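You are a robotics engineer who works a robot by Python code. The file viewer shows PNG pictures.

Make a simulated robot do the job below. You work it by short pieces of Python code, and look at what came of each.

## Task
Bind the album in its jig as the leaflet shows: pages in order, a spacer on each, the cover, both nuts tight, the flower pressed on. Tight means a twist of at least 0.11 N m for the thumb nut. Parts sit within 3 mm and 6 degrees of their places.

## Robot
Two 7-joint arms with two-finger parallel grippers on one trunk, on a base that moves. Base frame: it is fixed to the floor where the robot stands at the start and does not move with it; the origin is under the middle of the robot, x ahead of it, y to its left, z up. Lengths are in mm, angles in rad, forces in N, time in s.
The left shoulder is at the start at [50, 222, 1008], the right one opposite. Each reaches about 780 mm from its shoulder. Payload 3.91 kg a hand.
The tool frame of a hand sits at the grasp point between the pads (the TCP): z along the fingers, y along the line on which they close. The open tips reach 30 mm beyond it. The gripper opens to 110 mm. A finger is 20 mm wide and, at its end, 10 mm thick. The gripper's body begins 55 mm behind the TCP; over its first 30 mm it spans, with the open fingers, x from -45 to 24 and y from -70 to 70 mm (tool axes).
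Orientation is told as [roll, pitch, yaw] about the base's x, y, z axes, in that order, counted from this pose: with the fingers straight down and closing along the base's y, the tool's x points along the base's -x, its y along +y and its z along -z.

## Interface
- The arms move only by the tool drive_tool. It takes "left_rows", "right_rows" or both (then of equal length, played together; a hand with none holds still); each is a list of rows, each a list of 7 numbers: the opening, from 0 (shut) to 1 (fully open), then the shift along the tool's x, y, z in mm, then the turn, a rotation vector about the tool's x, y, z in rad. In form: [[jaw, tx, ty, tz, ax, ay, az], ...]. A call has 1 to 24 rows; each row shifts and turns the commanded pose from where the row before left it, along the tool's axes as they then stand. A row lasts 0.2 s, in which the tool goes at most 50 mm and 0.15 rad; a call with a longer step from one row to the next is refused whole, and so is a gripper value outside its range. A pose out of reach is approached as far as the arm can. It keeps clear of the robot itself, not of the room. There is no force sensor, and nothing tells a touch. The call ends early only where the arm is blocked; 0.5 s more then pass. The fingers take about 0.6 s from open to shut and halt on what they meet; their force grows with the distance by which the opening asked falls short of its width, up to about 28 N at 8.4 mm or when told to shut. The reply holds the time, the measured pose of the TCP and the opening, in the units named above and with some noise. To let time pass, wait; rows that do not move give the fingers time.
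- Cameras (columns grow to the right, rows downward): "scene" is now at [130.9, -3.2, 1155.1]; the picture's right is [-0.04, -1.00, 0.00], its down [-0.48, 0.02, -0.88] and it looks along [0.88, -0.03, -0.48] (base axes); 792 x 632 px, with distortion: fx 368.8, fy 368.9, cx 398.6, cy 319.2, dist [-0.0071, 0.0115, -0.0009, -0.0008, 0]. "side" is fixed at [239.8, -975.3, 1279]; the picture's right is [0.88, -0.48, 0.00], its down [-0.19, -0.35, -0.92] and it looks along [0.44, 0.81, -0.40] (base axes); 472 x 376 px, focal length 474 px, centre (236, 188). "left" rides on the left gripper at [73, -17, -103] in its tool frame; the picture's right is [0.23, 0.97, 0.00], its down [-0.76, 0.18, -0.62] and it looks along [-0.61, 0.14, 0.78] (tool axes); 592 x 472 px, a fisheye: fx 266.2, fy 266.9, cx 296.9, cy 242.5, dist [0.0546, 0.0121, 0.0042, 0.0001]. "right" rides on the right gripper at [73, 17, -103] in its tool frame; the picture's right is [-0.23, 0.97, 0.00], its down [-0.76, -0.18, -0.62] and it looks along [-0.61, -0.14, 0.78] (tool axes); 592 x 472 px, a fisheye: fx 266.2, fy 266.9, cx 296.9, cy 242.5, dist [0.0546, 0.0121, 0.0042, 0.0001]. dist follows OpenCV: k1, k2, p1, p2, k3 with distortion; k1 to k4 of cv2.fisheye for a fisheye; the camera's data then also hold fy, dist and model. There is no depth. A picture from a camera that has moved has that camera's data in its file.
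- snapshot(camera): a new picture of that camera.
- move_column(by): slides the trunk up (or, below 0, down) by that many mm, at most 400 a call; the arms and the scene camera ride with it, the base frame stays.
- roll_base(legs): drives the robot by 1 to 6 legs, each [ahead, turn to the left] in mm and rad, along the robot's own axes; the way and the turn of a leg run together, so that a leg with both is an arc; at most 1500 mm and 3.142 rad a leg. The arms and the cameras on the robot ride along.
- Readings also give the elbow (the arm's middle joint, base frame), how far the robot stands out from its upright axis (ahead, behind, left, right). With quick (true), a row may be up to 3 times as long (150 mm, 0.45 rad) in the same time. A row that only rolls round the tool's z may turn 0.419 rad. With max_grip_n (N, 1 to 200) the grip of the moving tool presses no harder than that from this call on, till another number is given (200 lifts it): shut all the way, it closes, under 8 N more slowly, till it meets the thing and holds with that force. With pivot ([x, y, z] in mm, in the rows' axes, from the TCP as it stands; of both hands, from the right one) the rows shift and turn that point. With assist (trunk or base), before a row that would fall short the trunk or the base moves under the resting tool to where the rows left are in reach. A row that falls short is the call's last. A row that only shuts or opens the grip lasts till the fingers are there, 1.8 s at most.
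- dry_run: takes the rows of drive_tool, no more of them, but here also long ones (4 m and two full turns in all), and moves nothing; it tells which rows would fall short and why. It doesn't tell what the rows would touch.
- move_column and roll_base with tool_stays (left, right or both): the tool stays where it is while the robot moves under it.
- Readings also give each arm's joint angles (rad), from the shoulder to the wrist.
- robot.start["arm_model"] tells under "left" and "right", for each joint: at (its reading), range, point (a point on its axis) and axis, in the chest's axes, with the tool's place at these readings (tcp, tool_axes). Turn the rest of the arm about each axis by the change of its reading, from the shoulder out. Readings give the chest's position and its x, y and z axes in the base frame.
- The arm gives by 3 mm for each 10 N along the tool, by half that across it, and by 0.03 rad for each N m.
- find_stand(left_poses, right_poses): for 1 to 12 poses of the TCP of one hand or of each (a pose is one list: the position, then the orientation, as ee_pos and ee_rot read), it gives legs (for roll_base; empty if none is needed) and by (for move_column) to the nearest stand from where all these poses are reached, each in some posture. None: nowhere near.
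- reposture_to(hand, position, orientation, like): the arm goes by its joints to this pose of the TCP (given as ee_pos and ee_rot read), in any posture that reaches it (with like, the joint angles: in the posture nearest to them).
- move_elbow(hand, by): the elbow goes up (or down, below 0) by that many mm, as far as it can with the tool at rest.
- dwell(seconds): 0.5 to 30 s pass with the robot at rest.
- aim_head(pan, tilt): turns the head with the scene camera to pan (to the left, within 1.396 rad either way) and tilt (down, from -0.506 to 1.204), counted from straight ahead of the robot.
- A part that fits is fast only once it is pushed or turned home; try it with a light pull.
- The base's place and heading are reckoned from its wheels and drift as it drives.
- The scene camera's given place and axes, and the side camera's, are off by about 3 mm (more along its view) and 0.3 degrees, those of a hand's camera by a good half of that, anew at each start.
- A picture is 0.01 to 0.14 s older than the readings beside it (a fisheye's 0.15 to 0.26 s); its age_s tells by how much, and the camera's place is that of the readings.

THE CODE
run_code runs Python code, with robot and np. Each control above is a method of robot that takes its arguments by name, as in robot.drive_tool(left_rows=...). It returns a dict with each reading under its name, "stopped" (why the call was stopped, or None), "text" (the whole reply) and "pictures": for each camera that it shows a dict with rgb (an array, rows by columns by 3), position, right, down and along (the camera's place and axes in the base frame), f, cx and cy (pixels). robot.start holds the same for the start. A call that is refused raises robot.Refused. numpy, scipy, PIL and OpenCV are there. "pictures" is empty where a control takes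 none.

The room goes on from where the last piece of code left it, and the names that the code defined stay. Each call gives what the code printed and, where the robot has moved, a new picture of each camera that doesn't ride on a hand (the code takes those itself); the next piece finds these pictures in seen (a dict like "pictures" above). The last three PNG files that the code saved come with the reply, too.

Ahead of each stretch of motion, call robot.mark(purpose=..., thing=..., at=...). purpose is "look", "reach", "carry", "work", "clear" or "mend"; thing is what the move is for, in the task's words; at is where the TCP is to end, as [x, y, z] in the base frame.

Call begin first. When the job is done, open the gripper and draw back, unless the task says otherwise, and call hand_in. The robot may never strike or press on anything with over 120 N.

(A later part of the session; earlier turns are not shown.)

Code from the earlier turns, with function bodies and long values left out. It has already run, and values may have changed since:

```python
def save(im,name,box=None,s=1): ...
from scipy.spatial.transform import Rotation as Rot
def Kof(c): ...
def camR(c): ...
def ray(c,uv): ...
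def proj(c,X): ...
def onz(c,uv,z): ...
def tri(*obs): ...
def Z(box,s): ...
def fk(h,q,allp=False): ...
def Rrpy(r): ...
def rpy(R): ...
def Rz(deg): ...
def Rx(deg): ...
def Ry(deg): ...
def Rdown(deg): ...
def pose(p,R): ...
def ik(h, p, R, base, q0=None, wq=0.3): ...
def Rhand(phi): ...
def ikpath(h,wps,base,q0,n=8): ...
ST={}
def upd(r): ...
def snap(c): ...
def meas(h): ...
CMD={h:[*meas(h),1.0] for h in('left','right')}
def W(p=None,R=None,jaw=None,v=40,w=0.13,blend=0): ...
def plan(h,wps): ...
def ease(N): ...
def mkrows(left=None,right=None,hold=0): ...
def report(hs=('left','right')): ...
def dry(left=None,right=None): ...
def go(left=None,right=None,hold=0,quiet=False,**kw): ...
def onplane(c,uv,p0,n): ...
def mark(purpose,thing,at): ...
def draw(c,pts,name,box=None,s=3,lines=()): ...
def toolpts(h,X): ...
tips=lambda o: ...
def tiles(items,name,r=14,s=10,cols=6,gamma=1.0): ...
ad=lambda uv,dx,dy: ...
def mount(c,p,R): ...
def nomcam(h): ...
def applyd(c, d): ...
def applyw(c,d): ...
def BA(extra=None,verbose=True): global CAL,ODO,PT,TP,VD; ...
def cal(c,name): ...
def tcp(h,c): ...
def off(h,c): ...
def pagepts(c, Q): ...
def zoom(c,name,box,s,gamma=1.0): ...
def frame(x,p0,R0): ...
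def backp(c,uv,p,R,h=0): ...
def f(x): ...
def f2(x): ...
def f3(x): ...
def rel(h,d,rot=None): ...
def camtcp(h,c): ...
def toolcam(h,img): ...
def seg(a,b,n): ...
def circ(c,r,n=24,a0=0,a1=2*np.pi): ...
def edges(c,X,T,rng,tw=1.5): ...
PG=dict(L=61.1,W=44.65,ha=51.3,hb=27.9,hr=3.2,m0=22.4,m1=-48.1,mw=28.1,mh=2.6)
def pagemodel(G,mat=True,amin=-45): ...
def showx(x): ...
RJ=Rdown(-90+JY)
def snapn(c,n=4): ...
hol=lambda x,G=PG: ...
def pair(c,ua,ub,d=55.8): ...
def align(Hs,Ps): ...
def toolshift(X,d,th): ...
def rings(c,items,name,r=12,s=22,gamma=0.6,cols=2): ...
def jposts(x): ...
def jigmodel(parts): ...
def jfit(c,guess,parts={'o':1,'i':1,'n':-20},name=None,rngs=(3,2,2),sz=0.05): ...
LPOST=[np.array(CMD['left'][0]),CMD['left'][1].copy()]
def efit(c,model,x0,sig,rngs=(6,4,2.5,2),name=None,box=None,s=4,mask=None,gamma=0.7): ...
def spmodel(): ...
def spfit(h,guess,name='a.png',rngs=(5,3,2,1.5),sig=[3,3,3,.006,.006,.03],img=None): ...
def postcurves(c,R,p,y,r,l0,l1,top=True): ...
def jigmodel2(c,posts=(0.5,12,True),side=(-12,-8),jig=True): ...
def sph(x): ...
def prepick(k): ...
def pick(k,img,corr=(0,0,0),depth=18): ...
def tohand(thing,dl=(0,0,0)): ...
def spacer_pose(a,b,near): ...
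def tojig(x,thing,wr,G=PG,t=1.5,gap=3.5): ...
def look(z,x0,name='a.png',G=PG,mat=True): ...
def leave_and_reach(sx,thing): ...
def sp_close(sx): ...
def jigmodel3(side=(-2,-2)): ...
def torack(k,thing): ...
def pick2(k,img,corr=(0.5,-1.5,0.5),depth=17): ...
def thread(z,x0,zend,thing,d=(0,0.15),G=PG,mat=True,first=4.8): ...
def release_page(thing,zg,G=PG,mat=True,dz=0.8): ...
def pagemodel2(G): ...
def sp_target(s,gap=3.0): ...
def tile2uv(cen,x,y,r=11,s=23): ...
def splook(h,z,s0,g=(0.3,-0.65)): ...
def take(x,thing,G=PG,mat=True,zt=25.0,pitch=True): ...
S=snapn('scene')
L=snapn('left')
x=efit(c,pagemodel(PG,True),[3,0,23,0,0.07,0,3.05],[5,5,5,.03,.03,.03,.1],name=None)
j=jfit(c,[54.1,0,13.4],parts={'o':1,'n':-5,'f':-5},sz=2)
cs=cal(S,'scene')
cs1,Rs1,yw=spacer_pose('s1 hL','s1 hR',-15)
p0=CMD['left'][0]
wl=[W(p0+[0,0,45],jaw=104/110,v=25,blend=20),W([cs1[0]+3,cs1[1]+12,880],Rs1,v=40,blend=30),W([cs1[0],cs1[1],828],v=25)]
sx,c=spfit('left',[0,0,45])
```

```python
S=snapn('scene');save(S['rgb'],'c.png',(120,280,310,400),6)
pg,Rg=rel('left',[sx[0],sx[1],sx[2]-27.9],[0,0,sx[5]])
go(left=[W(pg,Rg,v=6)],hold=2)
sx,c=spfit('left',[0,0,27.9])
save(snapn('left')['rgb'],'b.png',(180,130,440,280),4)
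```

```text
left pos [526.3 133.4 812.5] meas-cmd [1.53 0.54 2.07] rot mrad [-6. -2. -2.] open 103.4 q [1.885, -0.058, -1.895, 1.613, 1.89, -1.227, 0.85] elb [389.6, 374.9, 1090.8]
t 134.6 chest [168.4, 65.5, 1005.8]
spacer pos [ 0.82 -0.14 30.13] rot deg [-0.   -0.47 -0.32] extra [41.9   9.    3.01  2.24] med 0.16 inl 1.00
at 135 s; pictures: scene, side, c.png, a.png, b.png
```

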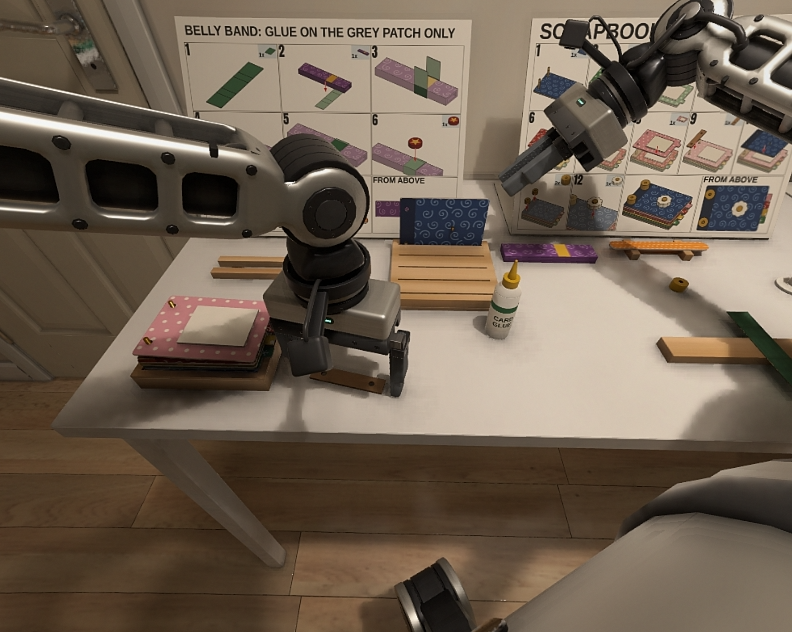

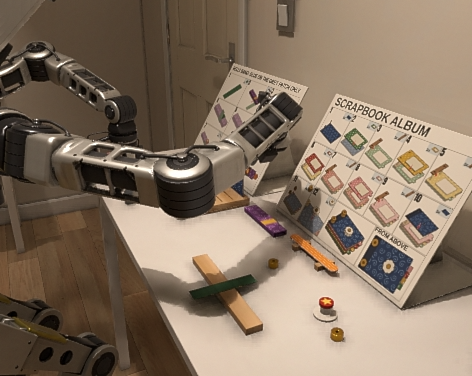

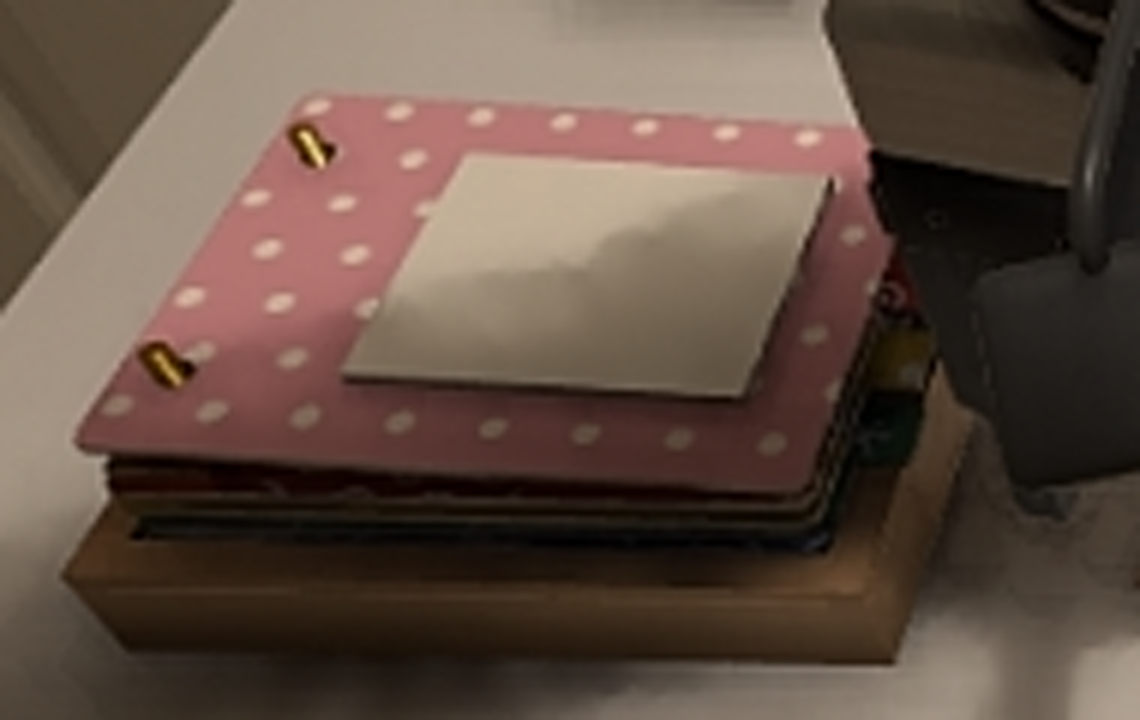

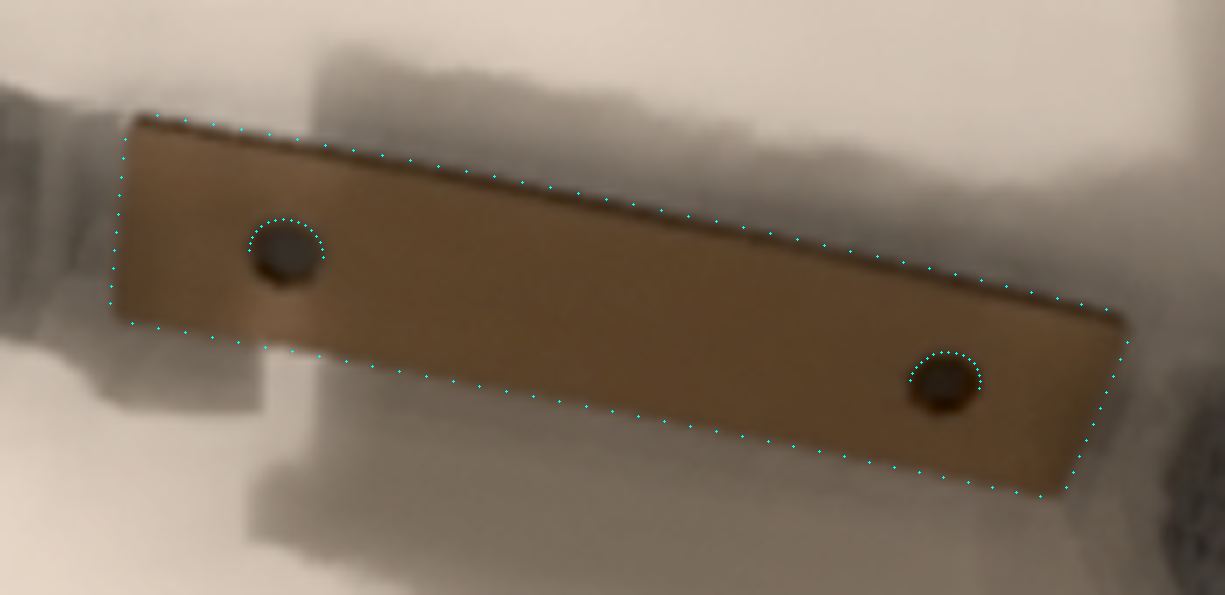

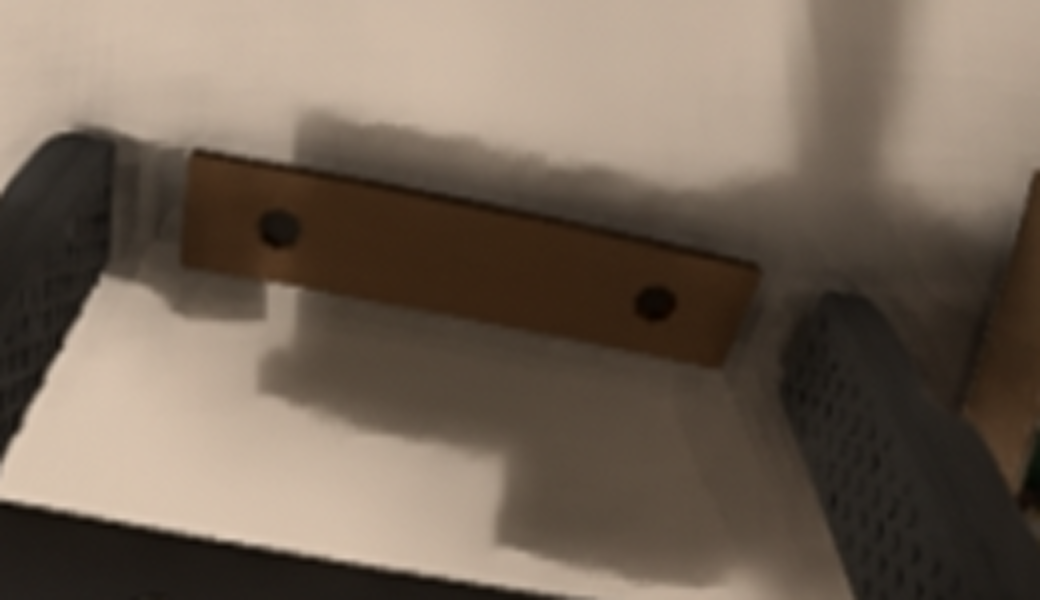

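```python
def bright(c,g=0.5):
    d=dict(c);im=c['rgb'].astype(float);d['rgb']=(255*(im/255)**g).astype(np.uint8);return d
Lx=snapn('left',8);c=toolcam('left',Lx);o=ST['left_opening']/2
ls=[]
for sgn in(-1,1):
    ls+=[([10,sgn*o,30],[-10,sgn*o,30]),([10,sgn*o,30],[10,sgn*o,0]),([-10,sgn*o,30],[-10,sgn*o,0])]
draw(bright(c),[], 'a.png',(170,140,250,220),12,ls)
draw(bright(c),[], 'b.png',(360,180,440,260),12,ls)
Rx_=snapn('right',8);cR_=toolcam('right',Rx_);o=ST['right_opening']/2
ls=[]
for sgn in(-1,1):
    ls+=[([10,sgn*o,30],[-10,sgn*o,30]),([10,sgn*o,30],[10,sgn*o,0]),([-10,sgn*o,30],[-10,sgn*o,0])]
draw(bright(cR_),[], 'c.png',(250,150,340,240),11,ls)
print(CAL)
```

```text
{'left': array([-0.42,  1.4 , -1.25, -0.  ,  0.  ,  0.  ]), 'right': array([-0.42,  1.87,  1.02, -0.  ,  0.  ,  0.  ]), 'scene': array([-0.77,  3.82,  4.3 , -0.  ,  0.  , -0.  ]), 'side': array([ 0.22,  1.7 ,  1.59, -0.  , -0.  ,  0.  ])}
at 135 s; pictures: a.png, b.png, c.png
```

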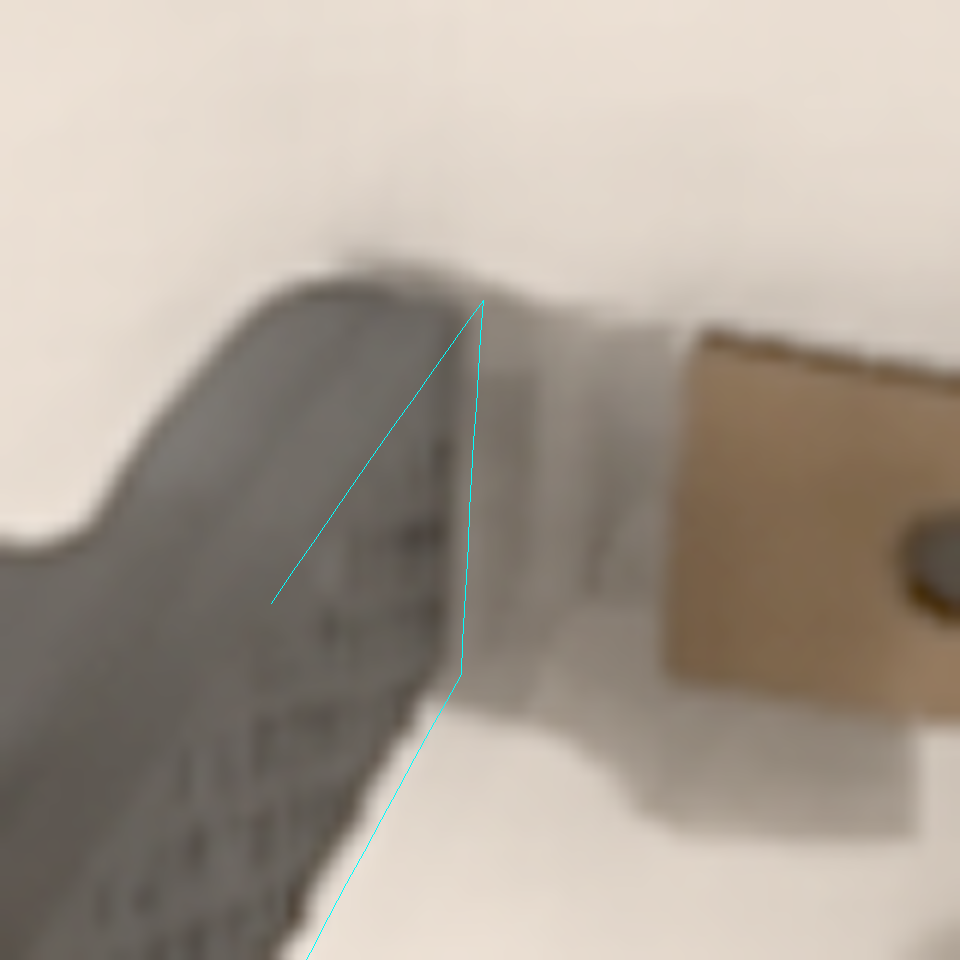

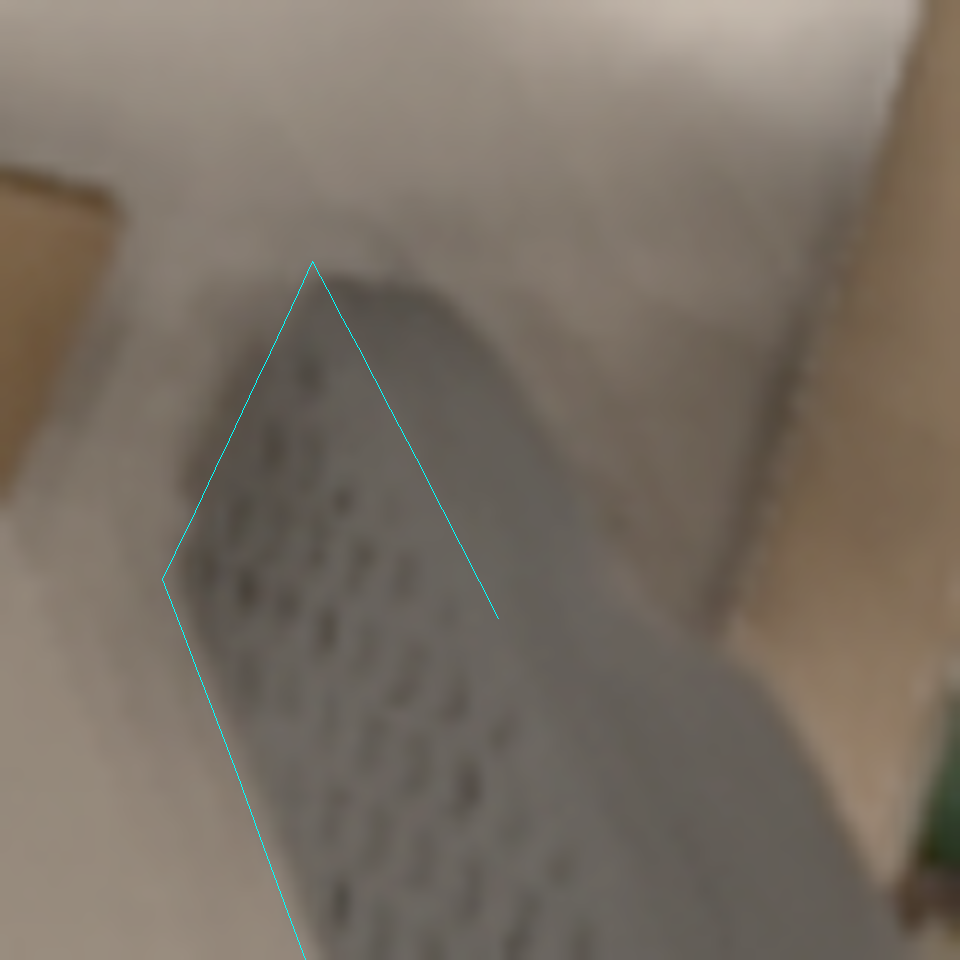

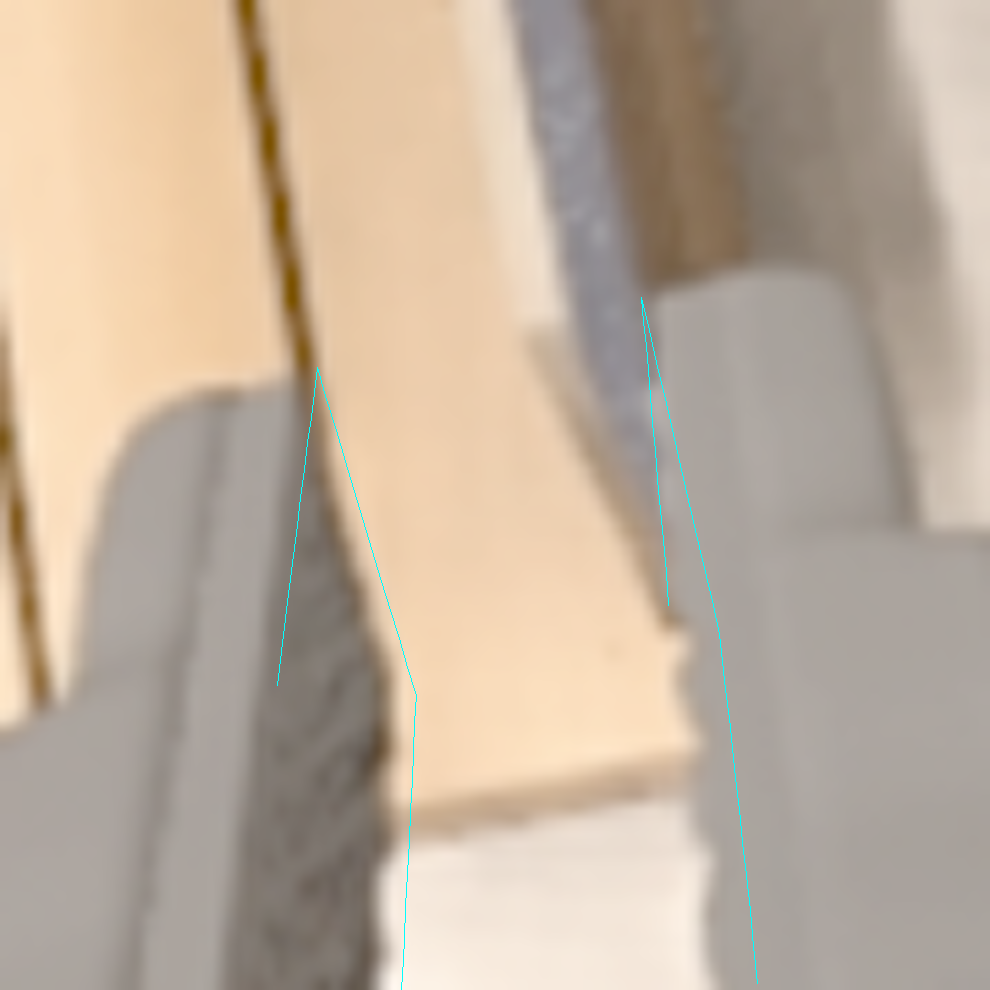

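```python
pg,Rg=rel('left',[0.4,0,2.2])
go(left=[W(pg,Rg,v=3)],hold=2)
sx,c=spfit('left',[0,0,27.9],name=None)
save(bright(c)['rgb'],'b.png',(180,130,440,280),4)
```

```text
left pos [525.6 133.4 810. ] meas-cmd [1.22 0.44 1.77] rot mrad [-3. -5. -5.] open 103.5 q [1.883, -0.058, -1.899, 1.616, 1.883, -1.222, 0.855] elb [393.6, 372.9, 1091.7]
t 135.3 chest [168.4, 65.5, 1005.8]
spacer pos [ 0.7  -0.24 28.18] rot deg [ 0.04 -0.47 -0.31] extra [41.9   9.    3.04  2.23] med 0.17 inl 1.00
at 135 s; pictures: scene, side, b.png
```

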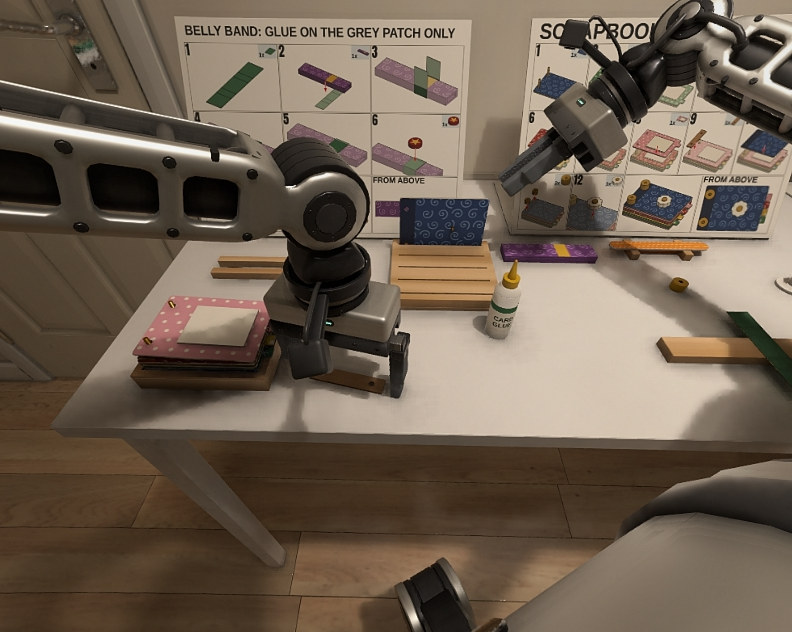

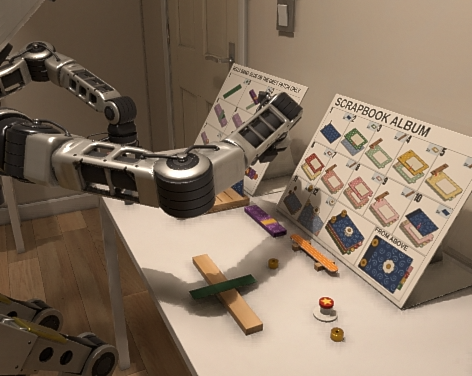

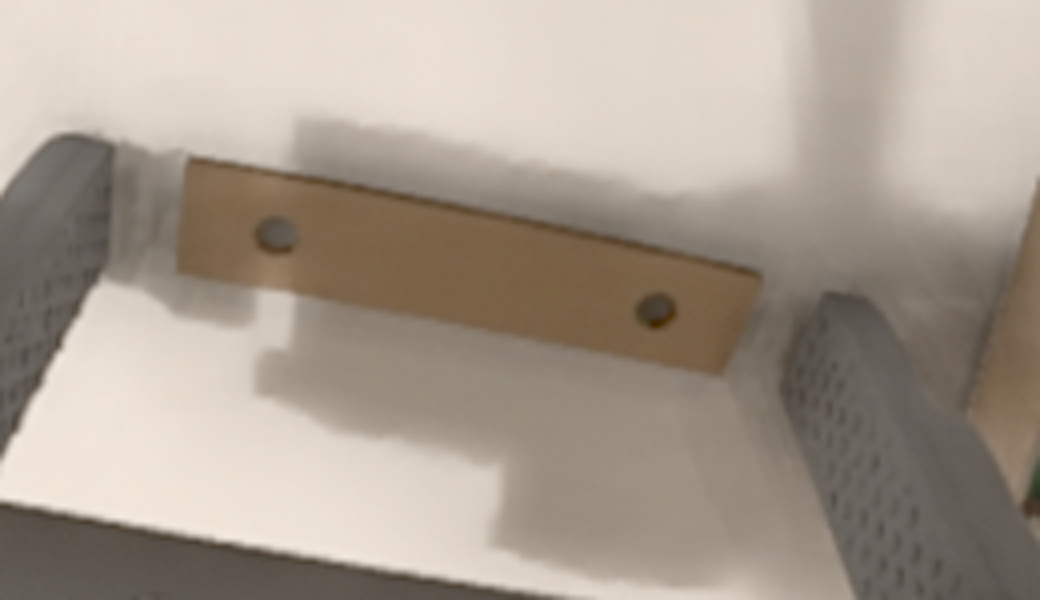

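```python
p,R=rel('left',[0,0,0.6])
go(left=[W(p,jaw=74/110)],hold=3,max_grip_n=14)
s,c=spfit('left',[0.7,0,27.7],sig=[2,.5,.3,.004,.004,.02])
```

```text
left pos [525.3 133.7 809.8] meas-cmd [0.92 0.74 2.17] rot mrad [-1. -3. -0.] open 83.9 q [1.883, -0.059, -1.899, 1.616, 1.883, -1.223, 0.859] elb [393.6, 372.9, 1091.7]
t 137.1 chest [168.3, 65.5, 1005.8]
spacer pos [ 0.13 -0.12 27.68] rot deg [ 0.04 -0.22 -0.3 ] extra [41.9   9.    3.02  2.24] med 0.18 inl 1.00
at 137 s; pictures: scene, side, a.png
```

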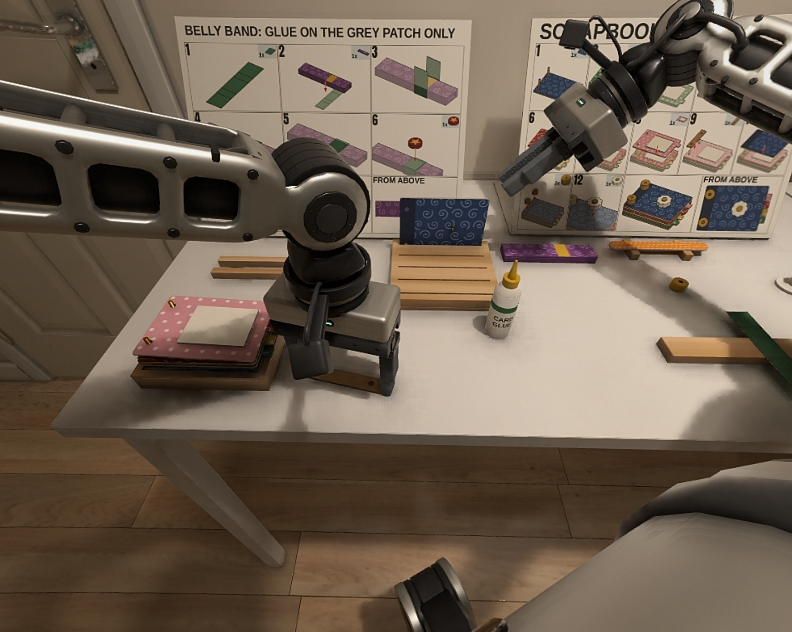

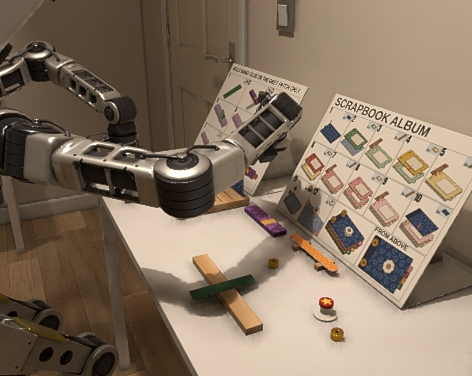

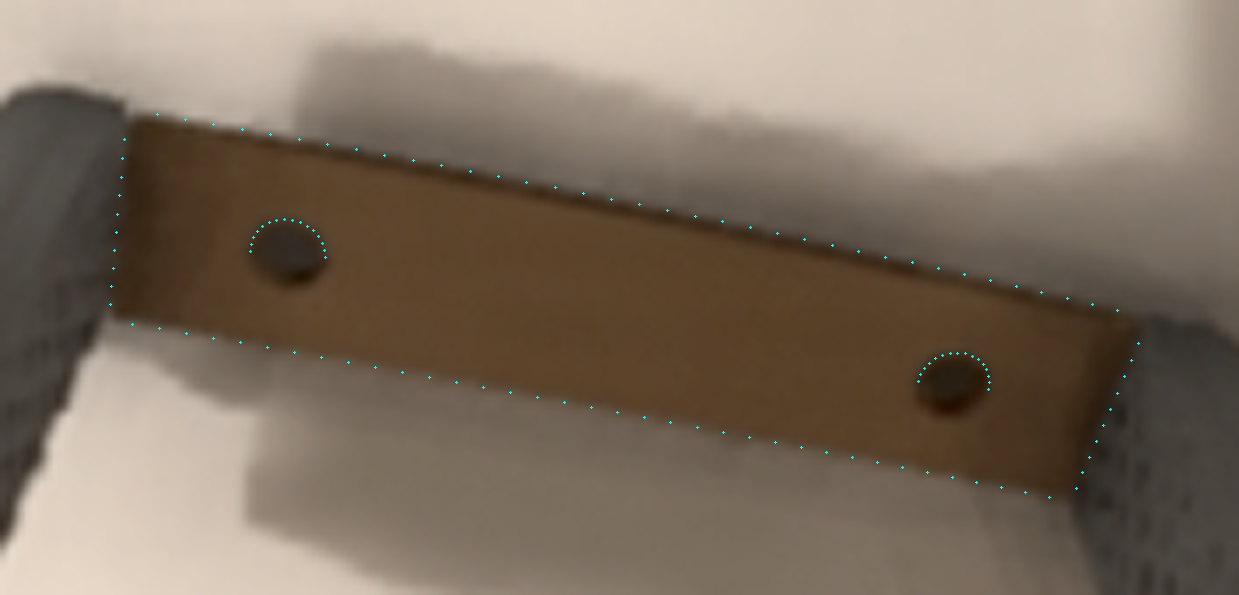

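```python
lp=LPOST[0]+RJ@(np.array([54.3,0.6,23.7])-[14,0,38])
RJs=RJ@Rot.from_rotvec([0,0,0.005]).as_matrix()
p0=CMD['left'][0]
wl=[W(p0+[0,0,72],v=30,blend=30),W(lp+[0,-25,18],RJs,v=40,blend=20),W(lp,v=15)]
dry(left=wl)
mark('carry','spacer',lp+RJ@[14,0,21])
go(left=wl,hold=2)
L50=snapn('left',6);s,c=spfit('left',s[:3],img=L50,sig=[1,.5,.3,.004,.004,.02],name=None)
xp=efit(c,jigmodel2(c,posts=(0.5,4,True),jig=False),[14,0,38,0.007,0,0,2.5,30.5],[2,2,2,.004,.004,.02,.05,.001],rngs=(4,3,2,1.5),name='a.png',s=6,box=(200,90,420,220));print('posts',showx(xp))
xb=efit(c,jigmodel3(),[*xp[0][:6],53.6],[2,2,.05,.003,.003,.01,.001],rngs=(3,2.5,2,1.5),name='b.png',s=6,box=(200,70,420,220));print('jig',showx(xb))
```

```text
rows 16
every row is in reach
left pos [571.6 325.7 871.7] meas-cmd [1.66 2.34 0.63] rot mrad [ 2. -3. -3.] open 83.9 q [1.82, 0.375, -1.747, 1.497, 1.808, -1.506, -0.962] elb [333.8, 486.3, 1072.5]
t 140.8 chest [168.4, 65.0, 1006.6]
spacer pos [-0.13 -0.21 28.1 ] rot deg [-0.    0.02 -0.45] extra [41.9   9.    3.09  2.02] med 0.15 inl 0.80
posts pos [13.19 -0.52 40.92] rot deg [ 0.4   0.   -0.01] extra [ 2.47 30.5 ] med 0.14 inl 0.78
jig pos [13.51 -2.18 40.9 ] rot deg [ 0.32 -0.   -0.8 ] extra [53.6] med 0.17 inl 0.73
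at 141 s; pictures: scene, side, a.png, b.png
```

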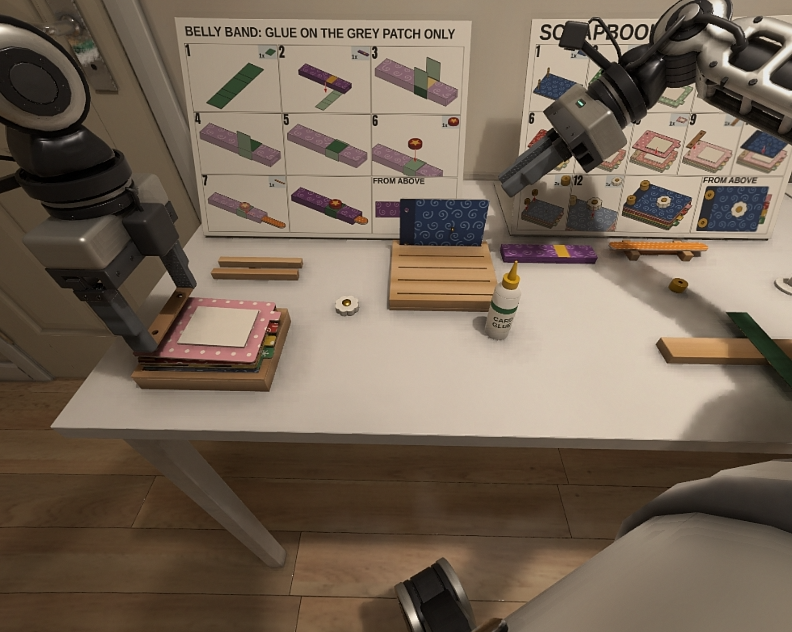

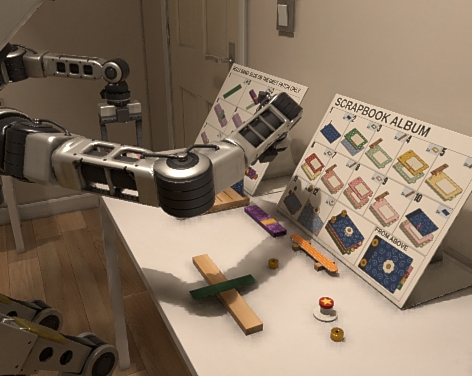

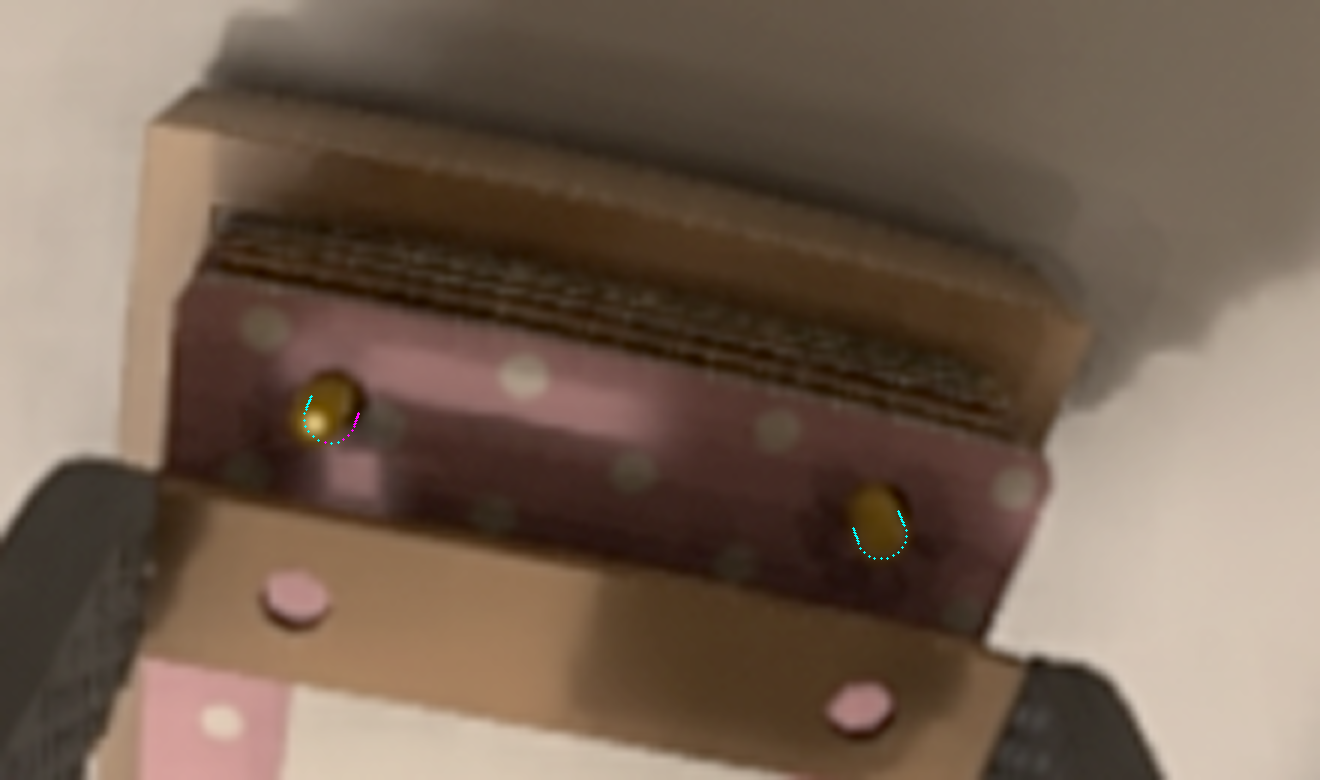

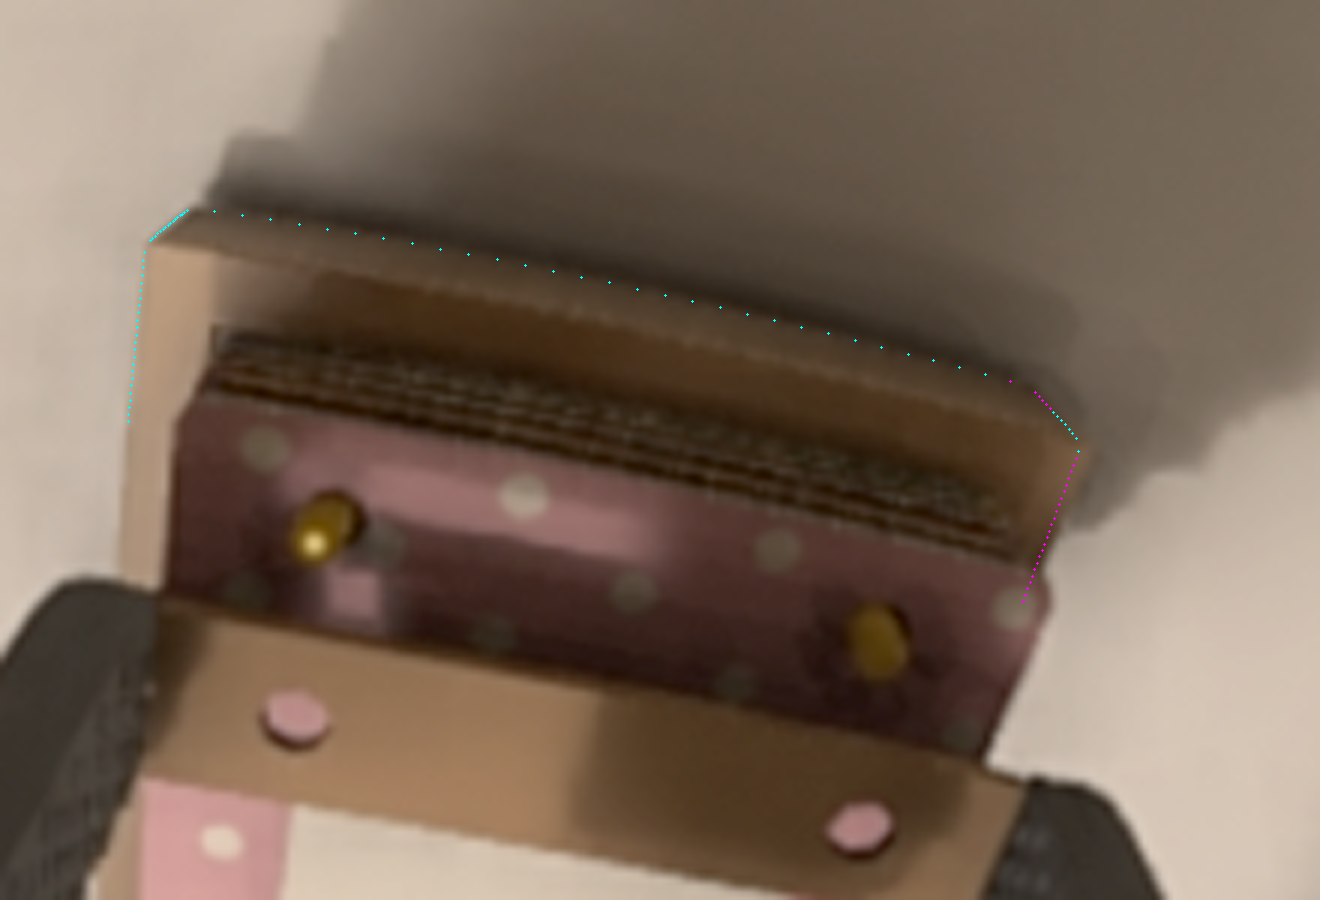

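```python
def chan(c,f):
    d=dict(c);im=c['rgb'].astype(float);v=f(im[...,0],im[...,1],im[...,2]);d['rgb']=np.repeat(np.clip(v,0,255)[...,None],3,2).astype(np.uint8);return d
cy=chan(c,lambda r,g,b:40+5*(g-b)/(1+0.02*b))
cb=chan(c,lambda r,g,b:4*b)
for k,cc_ in(('a.png',cy),('b.png',cb)):
    xp=efit(cc_,jigmodel2(c,posts=(0.5,4,True),jig=False),[13.5,-1,39,0.007,0,0,2.5,30.5],[2,2,2,.004,.004,.02,.2,.001],rngs=(3,2,1.5),name=k,s=8,box=(235,135,370,200));print('posts',showx(xp))
xb=efit(c,jigmodel3(),[13.5,-1,39,0.007,0,0,53.6],[2,2,2,.003,.003,.01,.001],rngs=(3,2.5,2,1.5),name='c.png',s=6,box=(200,70,420,220));print('jig',showx(xb))
```

```text
posts pos [14.29 -1.56 37.93] rot deg [ 0.36  0.01 -0.86] extra [ 2.23 30.5 ] med 0.17 inl 1.00
posts pos [14.34 -0.54 41.42] rot deg [ 0.44  0.   -0.75] extra [ 3.02 30.5 ] med 0.23 inl 0.84
jig pos [13.91 -1.72 38.68] rot deg [ 0.37 -0.02 -0.69] extra [53.6] med 0.11 inl 0.94
at 141 s; pictures: a.png, b.png, c.png
```

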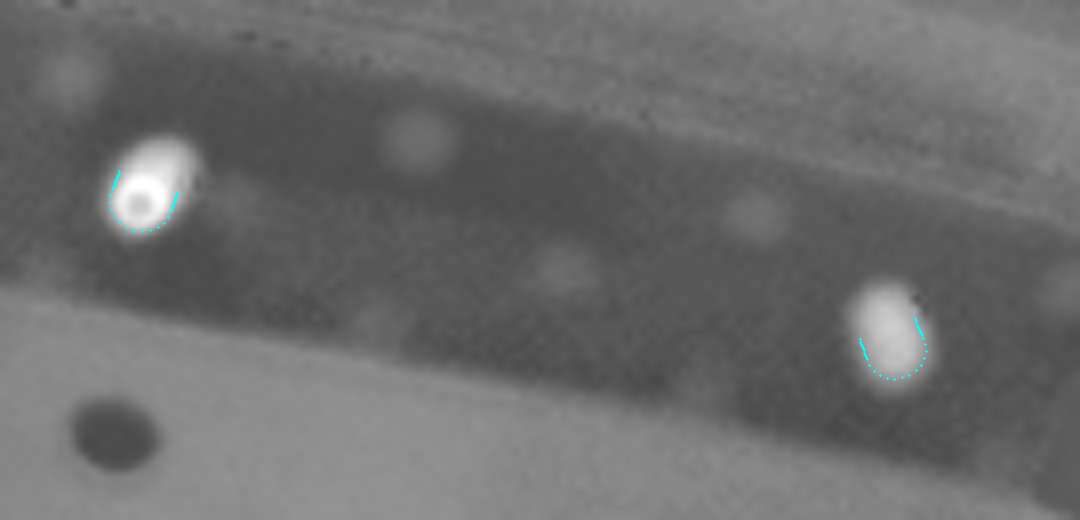

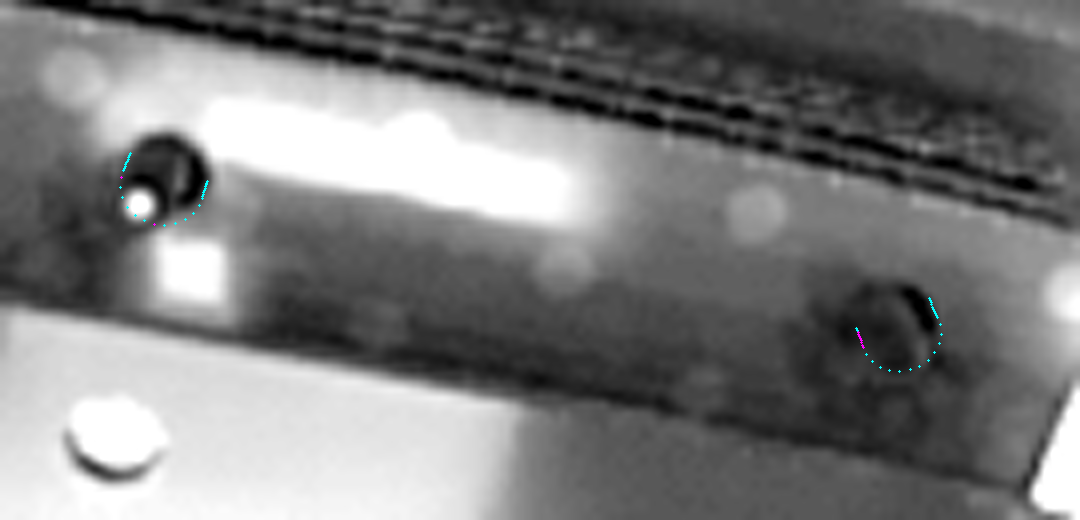

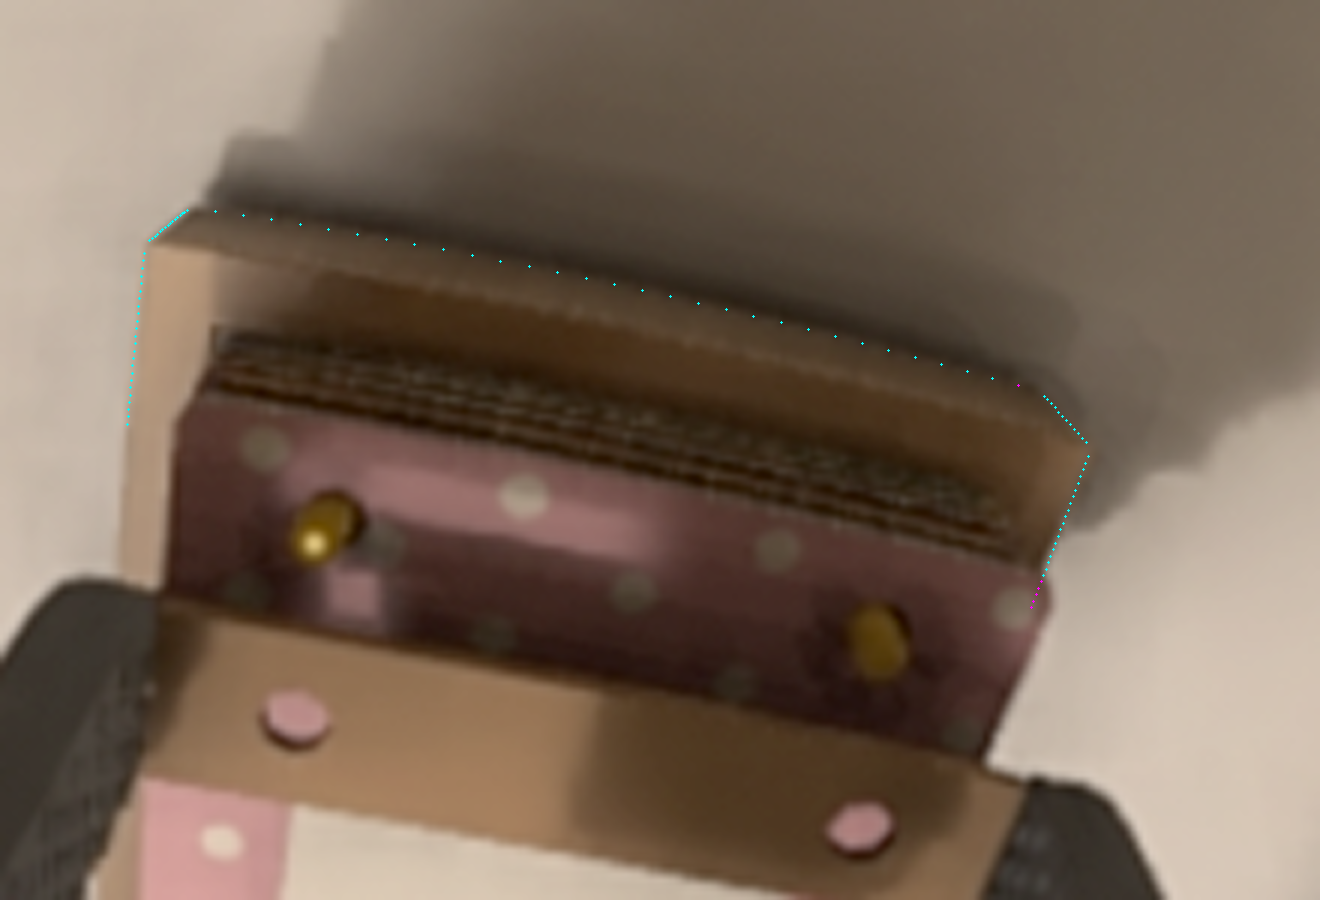

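```python
def splookL(z,s0,g=(0,0)):
    img=snapn('left',6);sx,c=spfit('left',s0,img=img,sig=[1,.5,.15,.003,.003,.01],rngs=(3,2,1.5),name=None)
    Hs=sph(sx)
    xb=efit(c,jigmodel3(),[*(Hs.mean(0)[:2]+g),z,0.006,0,-0.006,53.6],[2,2,1,.003,.003,.01,.001],rngs=(2.5,2,1.5),name='b.png',s=6,box=(200,100,420,220));print('jig',showx(xb))
    Pp=sph(xb[0])+[0.07,0.24,0];print(Pp-Hs)
    rings(c,[(Hs[i],[(Hs[i],3.1,(0,255,255)),(Pp[i],2.5,(255,0,0))]) for i in(0,1)],'a.png',r=11,s=23)
    return c,sx,xb[0]
p,R=rel('left',[13.7,-1.35,6.0],[0,0,-0.007])
go(left=[W(p,R,v=6)],hold=2)
c,s,xb=splookL(32.5,[0.05,-0.15,27.8])
```

```text
left pos [570.9 338.2 865.5] meas-cmd [1.62 1.09 0.43] rot mrad [-0. -2.  2.] open 83.9 q [1.81, 0.405, -1.752, 1.503, 1.794, -1.499, -0.976] elb [328.0, 492.1, 1073.3]
t 142.1 chest [168.3, 65.0, 1006.7]
spacer pos [-0.04 -0.2  27.93] rot deg [ 0.06  0.01 -0.44] extra [41.9   9.    3.13  2.05] med 0.28 inl 0.79
jig pos [ 1.14  0.58 32.84] rot deg [ 0.29 -0.01 -0.36] extra [53.6] med 0.12 inl 0.96
[[1.29 1.02 4.79]
 [1.21 1.02 5.02]]
at 142 s; pictures: scene, side, b.png, a.png
```

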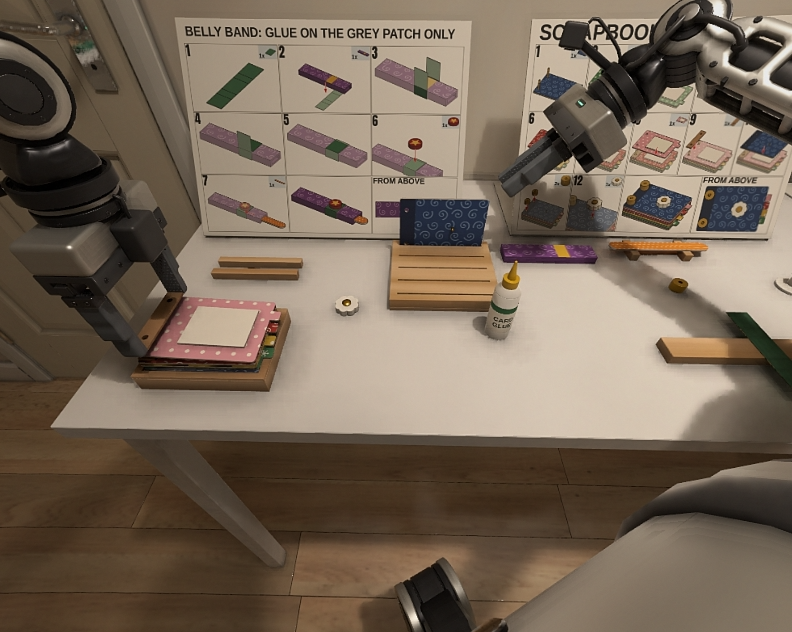

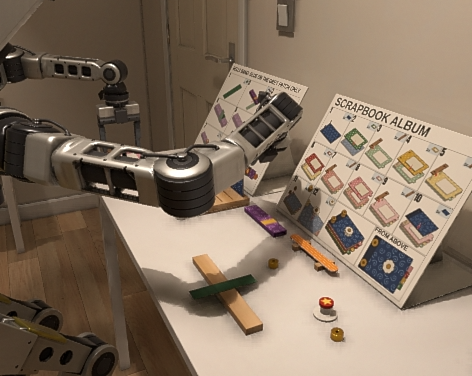

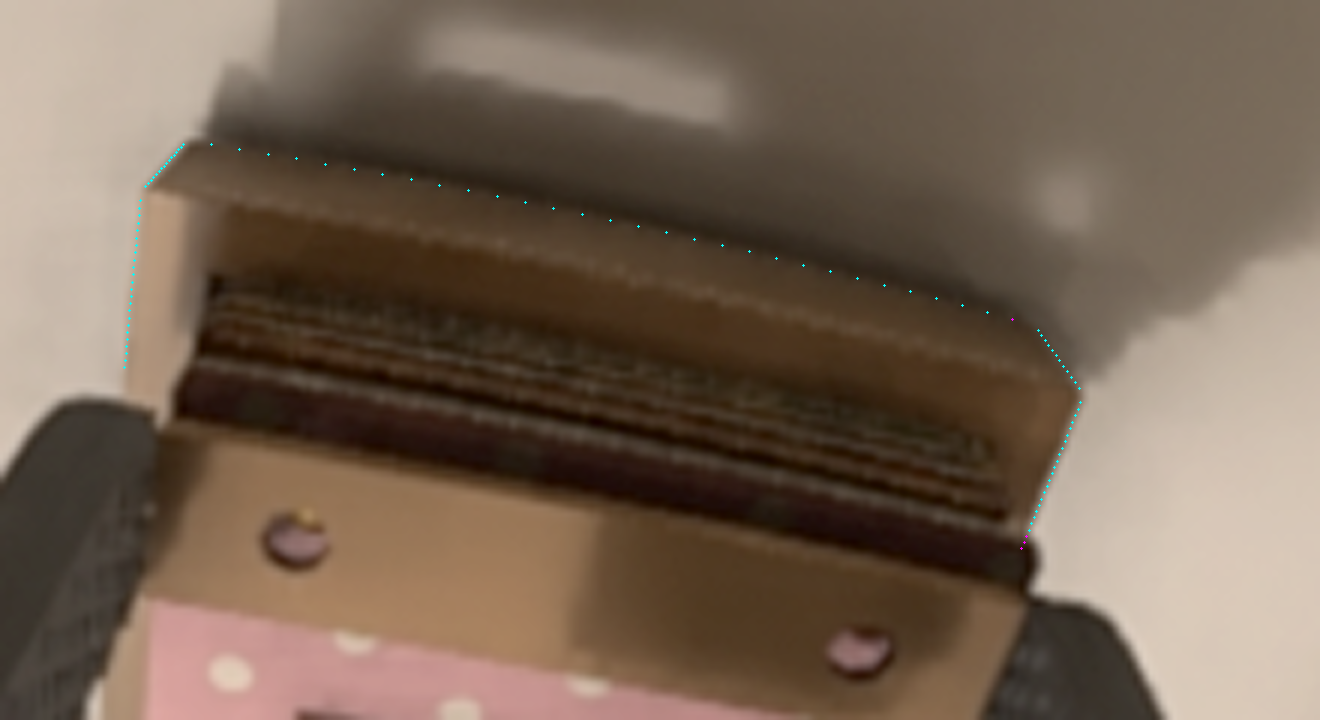

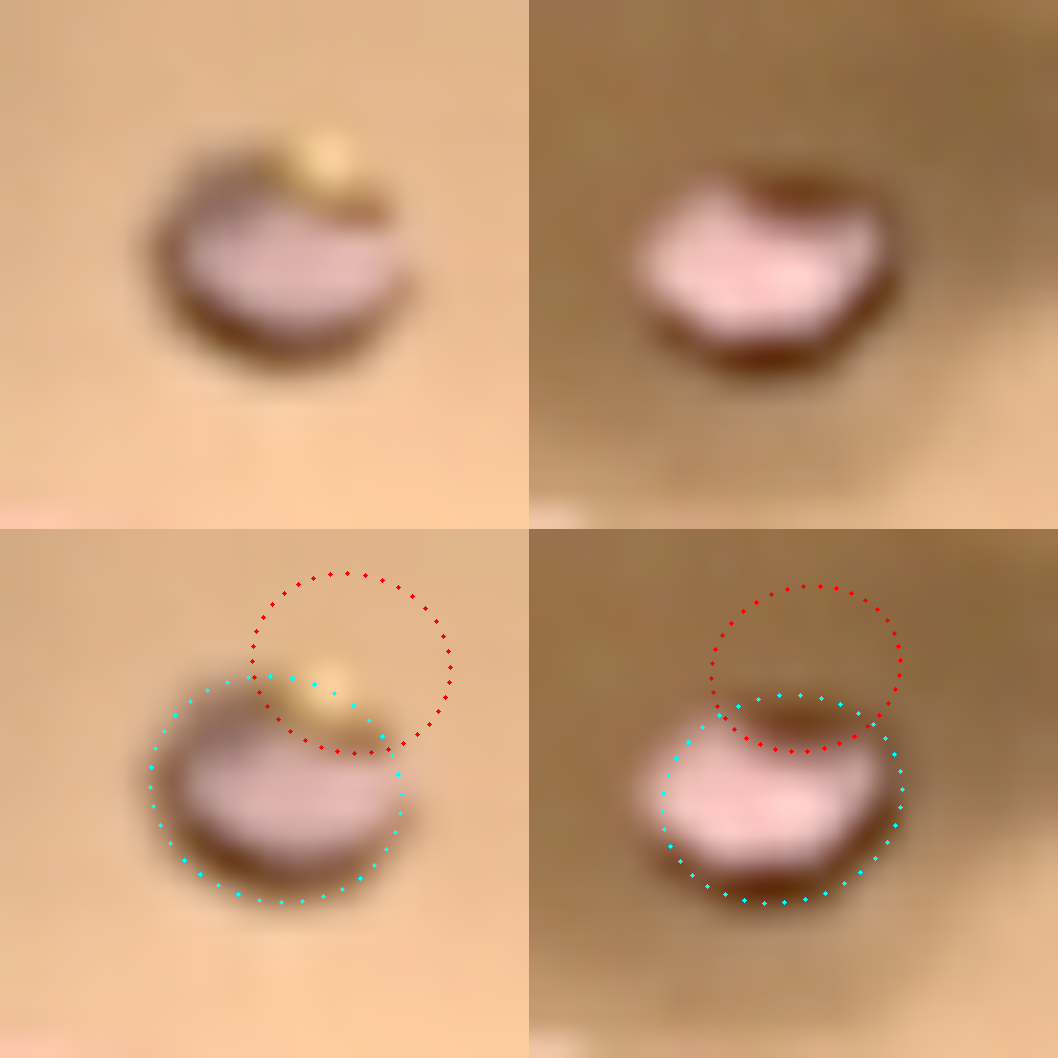

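```python
p,R=rel('left',[0.9,0.8,1.5])
go(left=[W(p,R,v=2)],hold=2)
c,s,xb=splookL(31.4,[0.05,-0.15,27.8])
```

```text
left pos [570.3 337.7 864.6] meas-cmd [ 0.18 -0.27  1.03] rot mrad [-2. -2.  2.] open 83.9 q [1.806, 0.405, -1.752, 1.503, 1.792, -1.499, -0.979] elb [327.9, 495.1, 1072.8]
t 142.9 chest [168.4, 65.0, 1006.6]
spacer pos [-0.06 -0.19 27.95] rot deg [ 0.05  0.02 -0.49] extra [41.9   9.    3.15  2.04] med 0.27 inl 0.81
jig pos [ 1.01  0.57 32.48] rot deg [ 0.32 -0.01 -0.37] extra [53.6] med 0.12 inl 0.97
[[1.19 1.   4.4 ]
 [1.08 1.   4.66]]
at 143 s; pictures: scene, side, b.png, a.png
```

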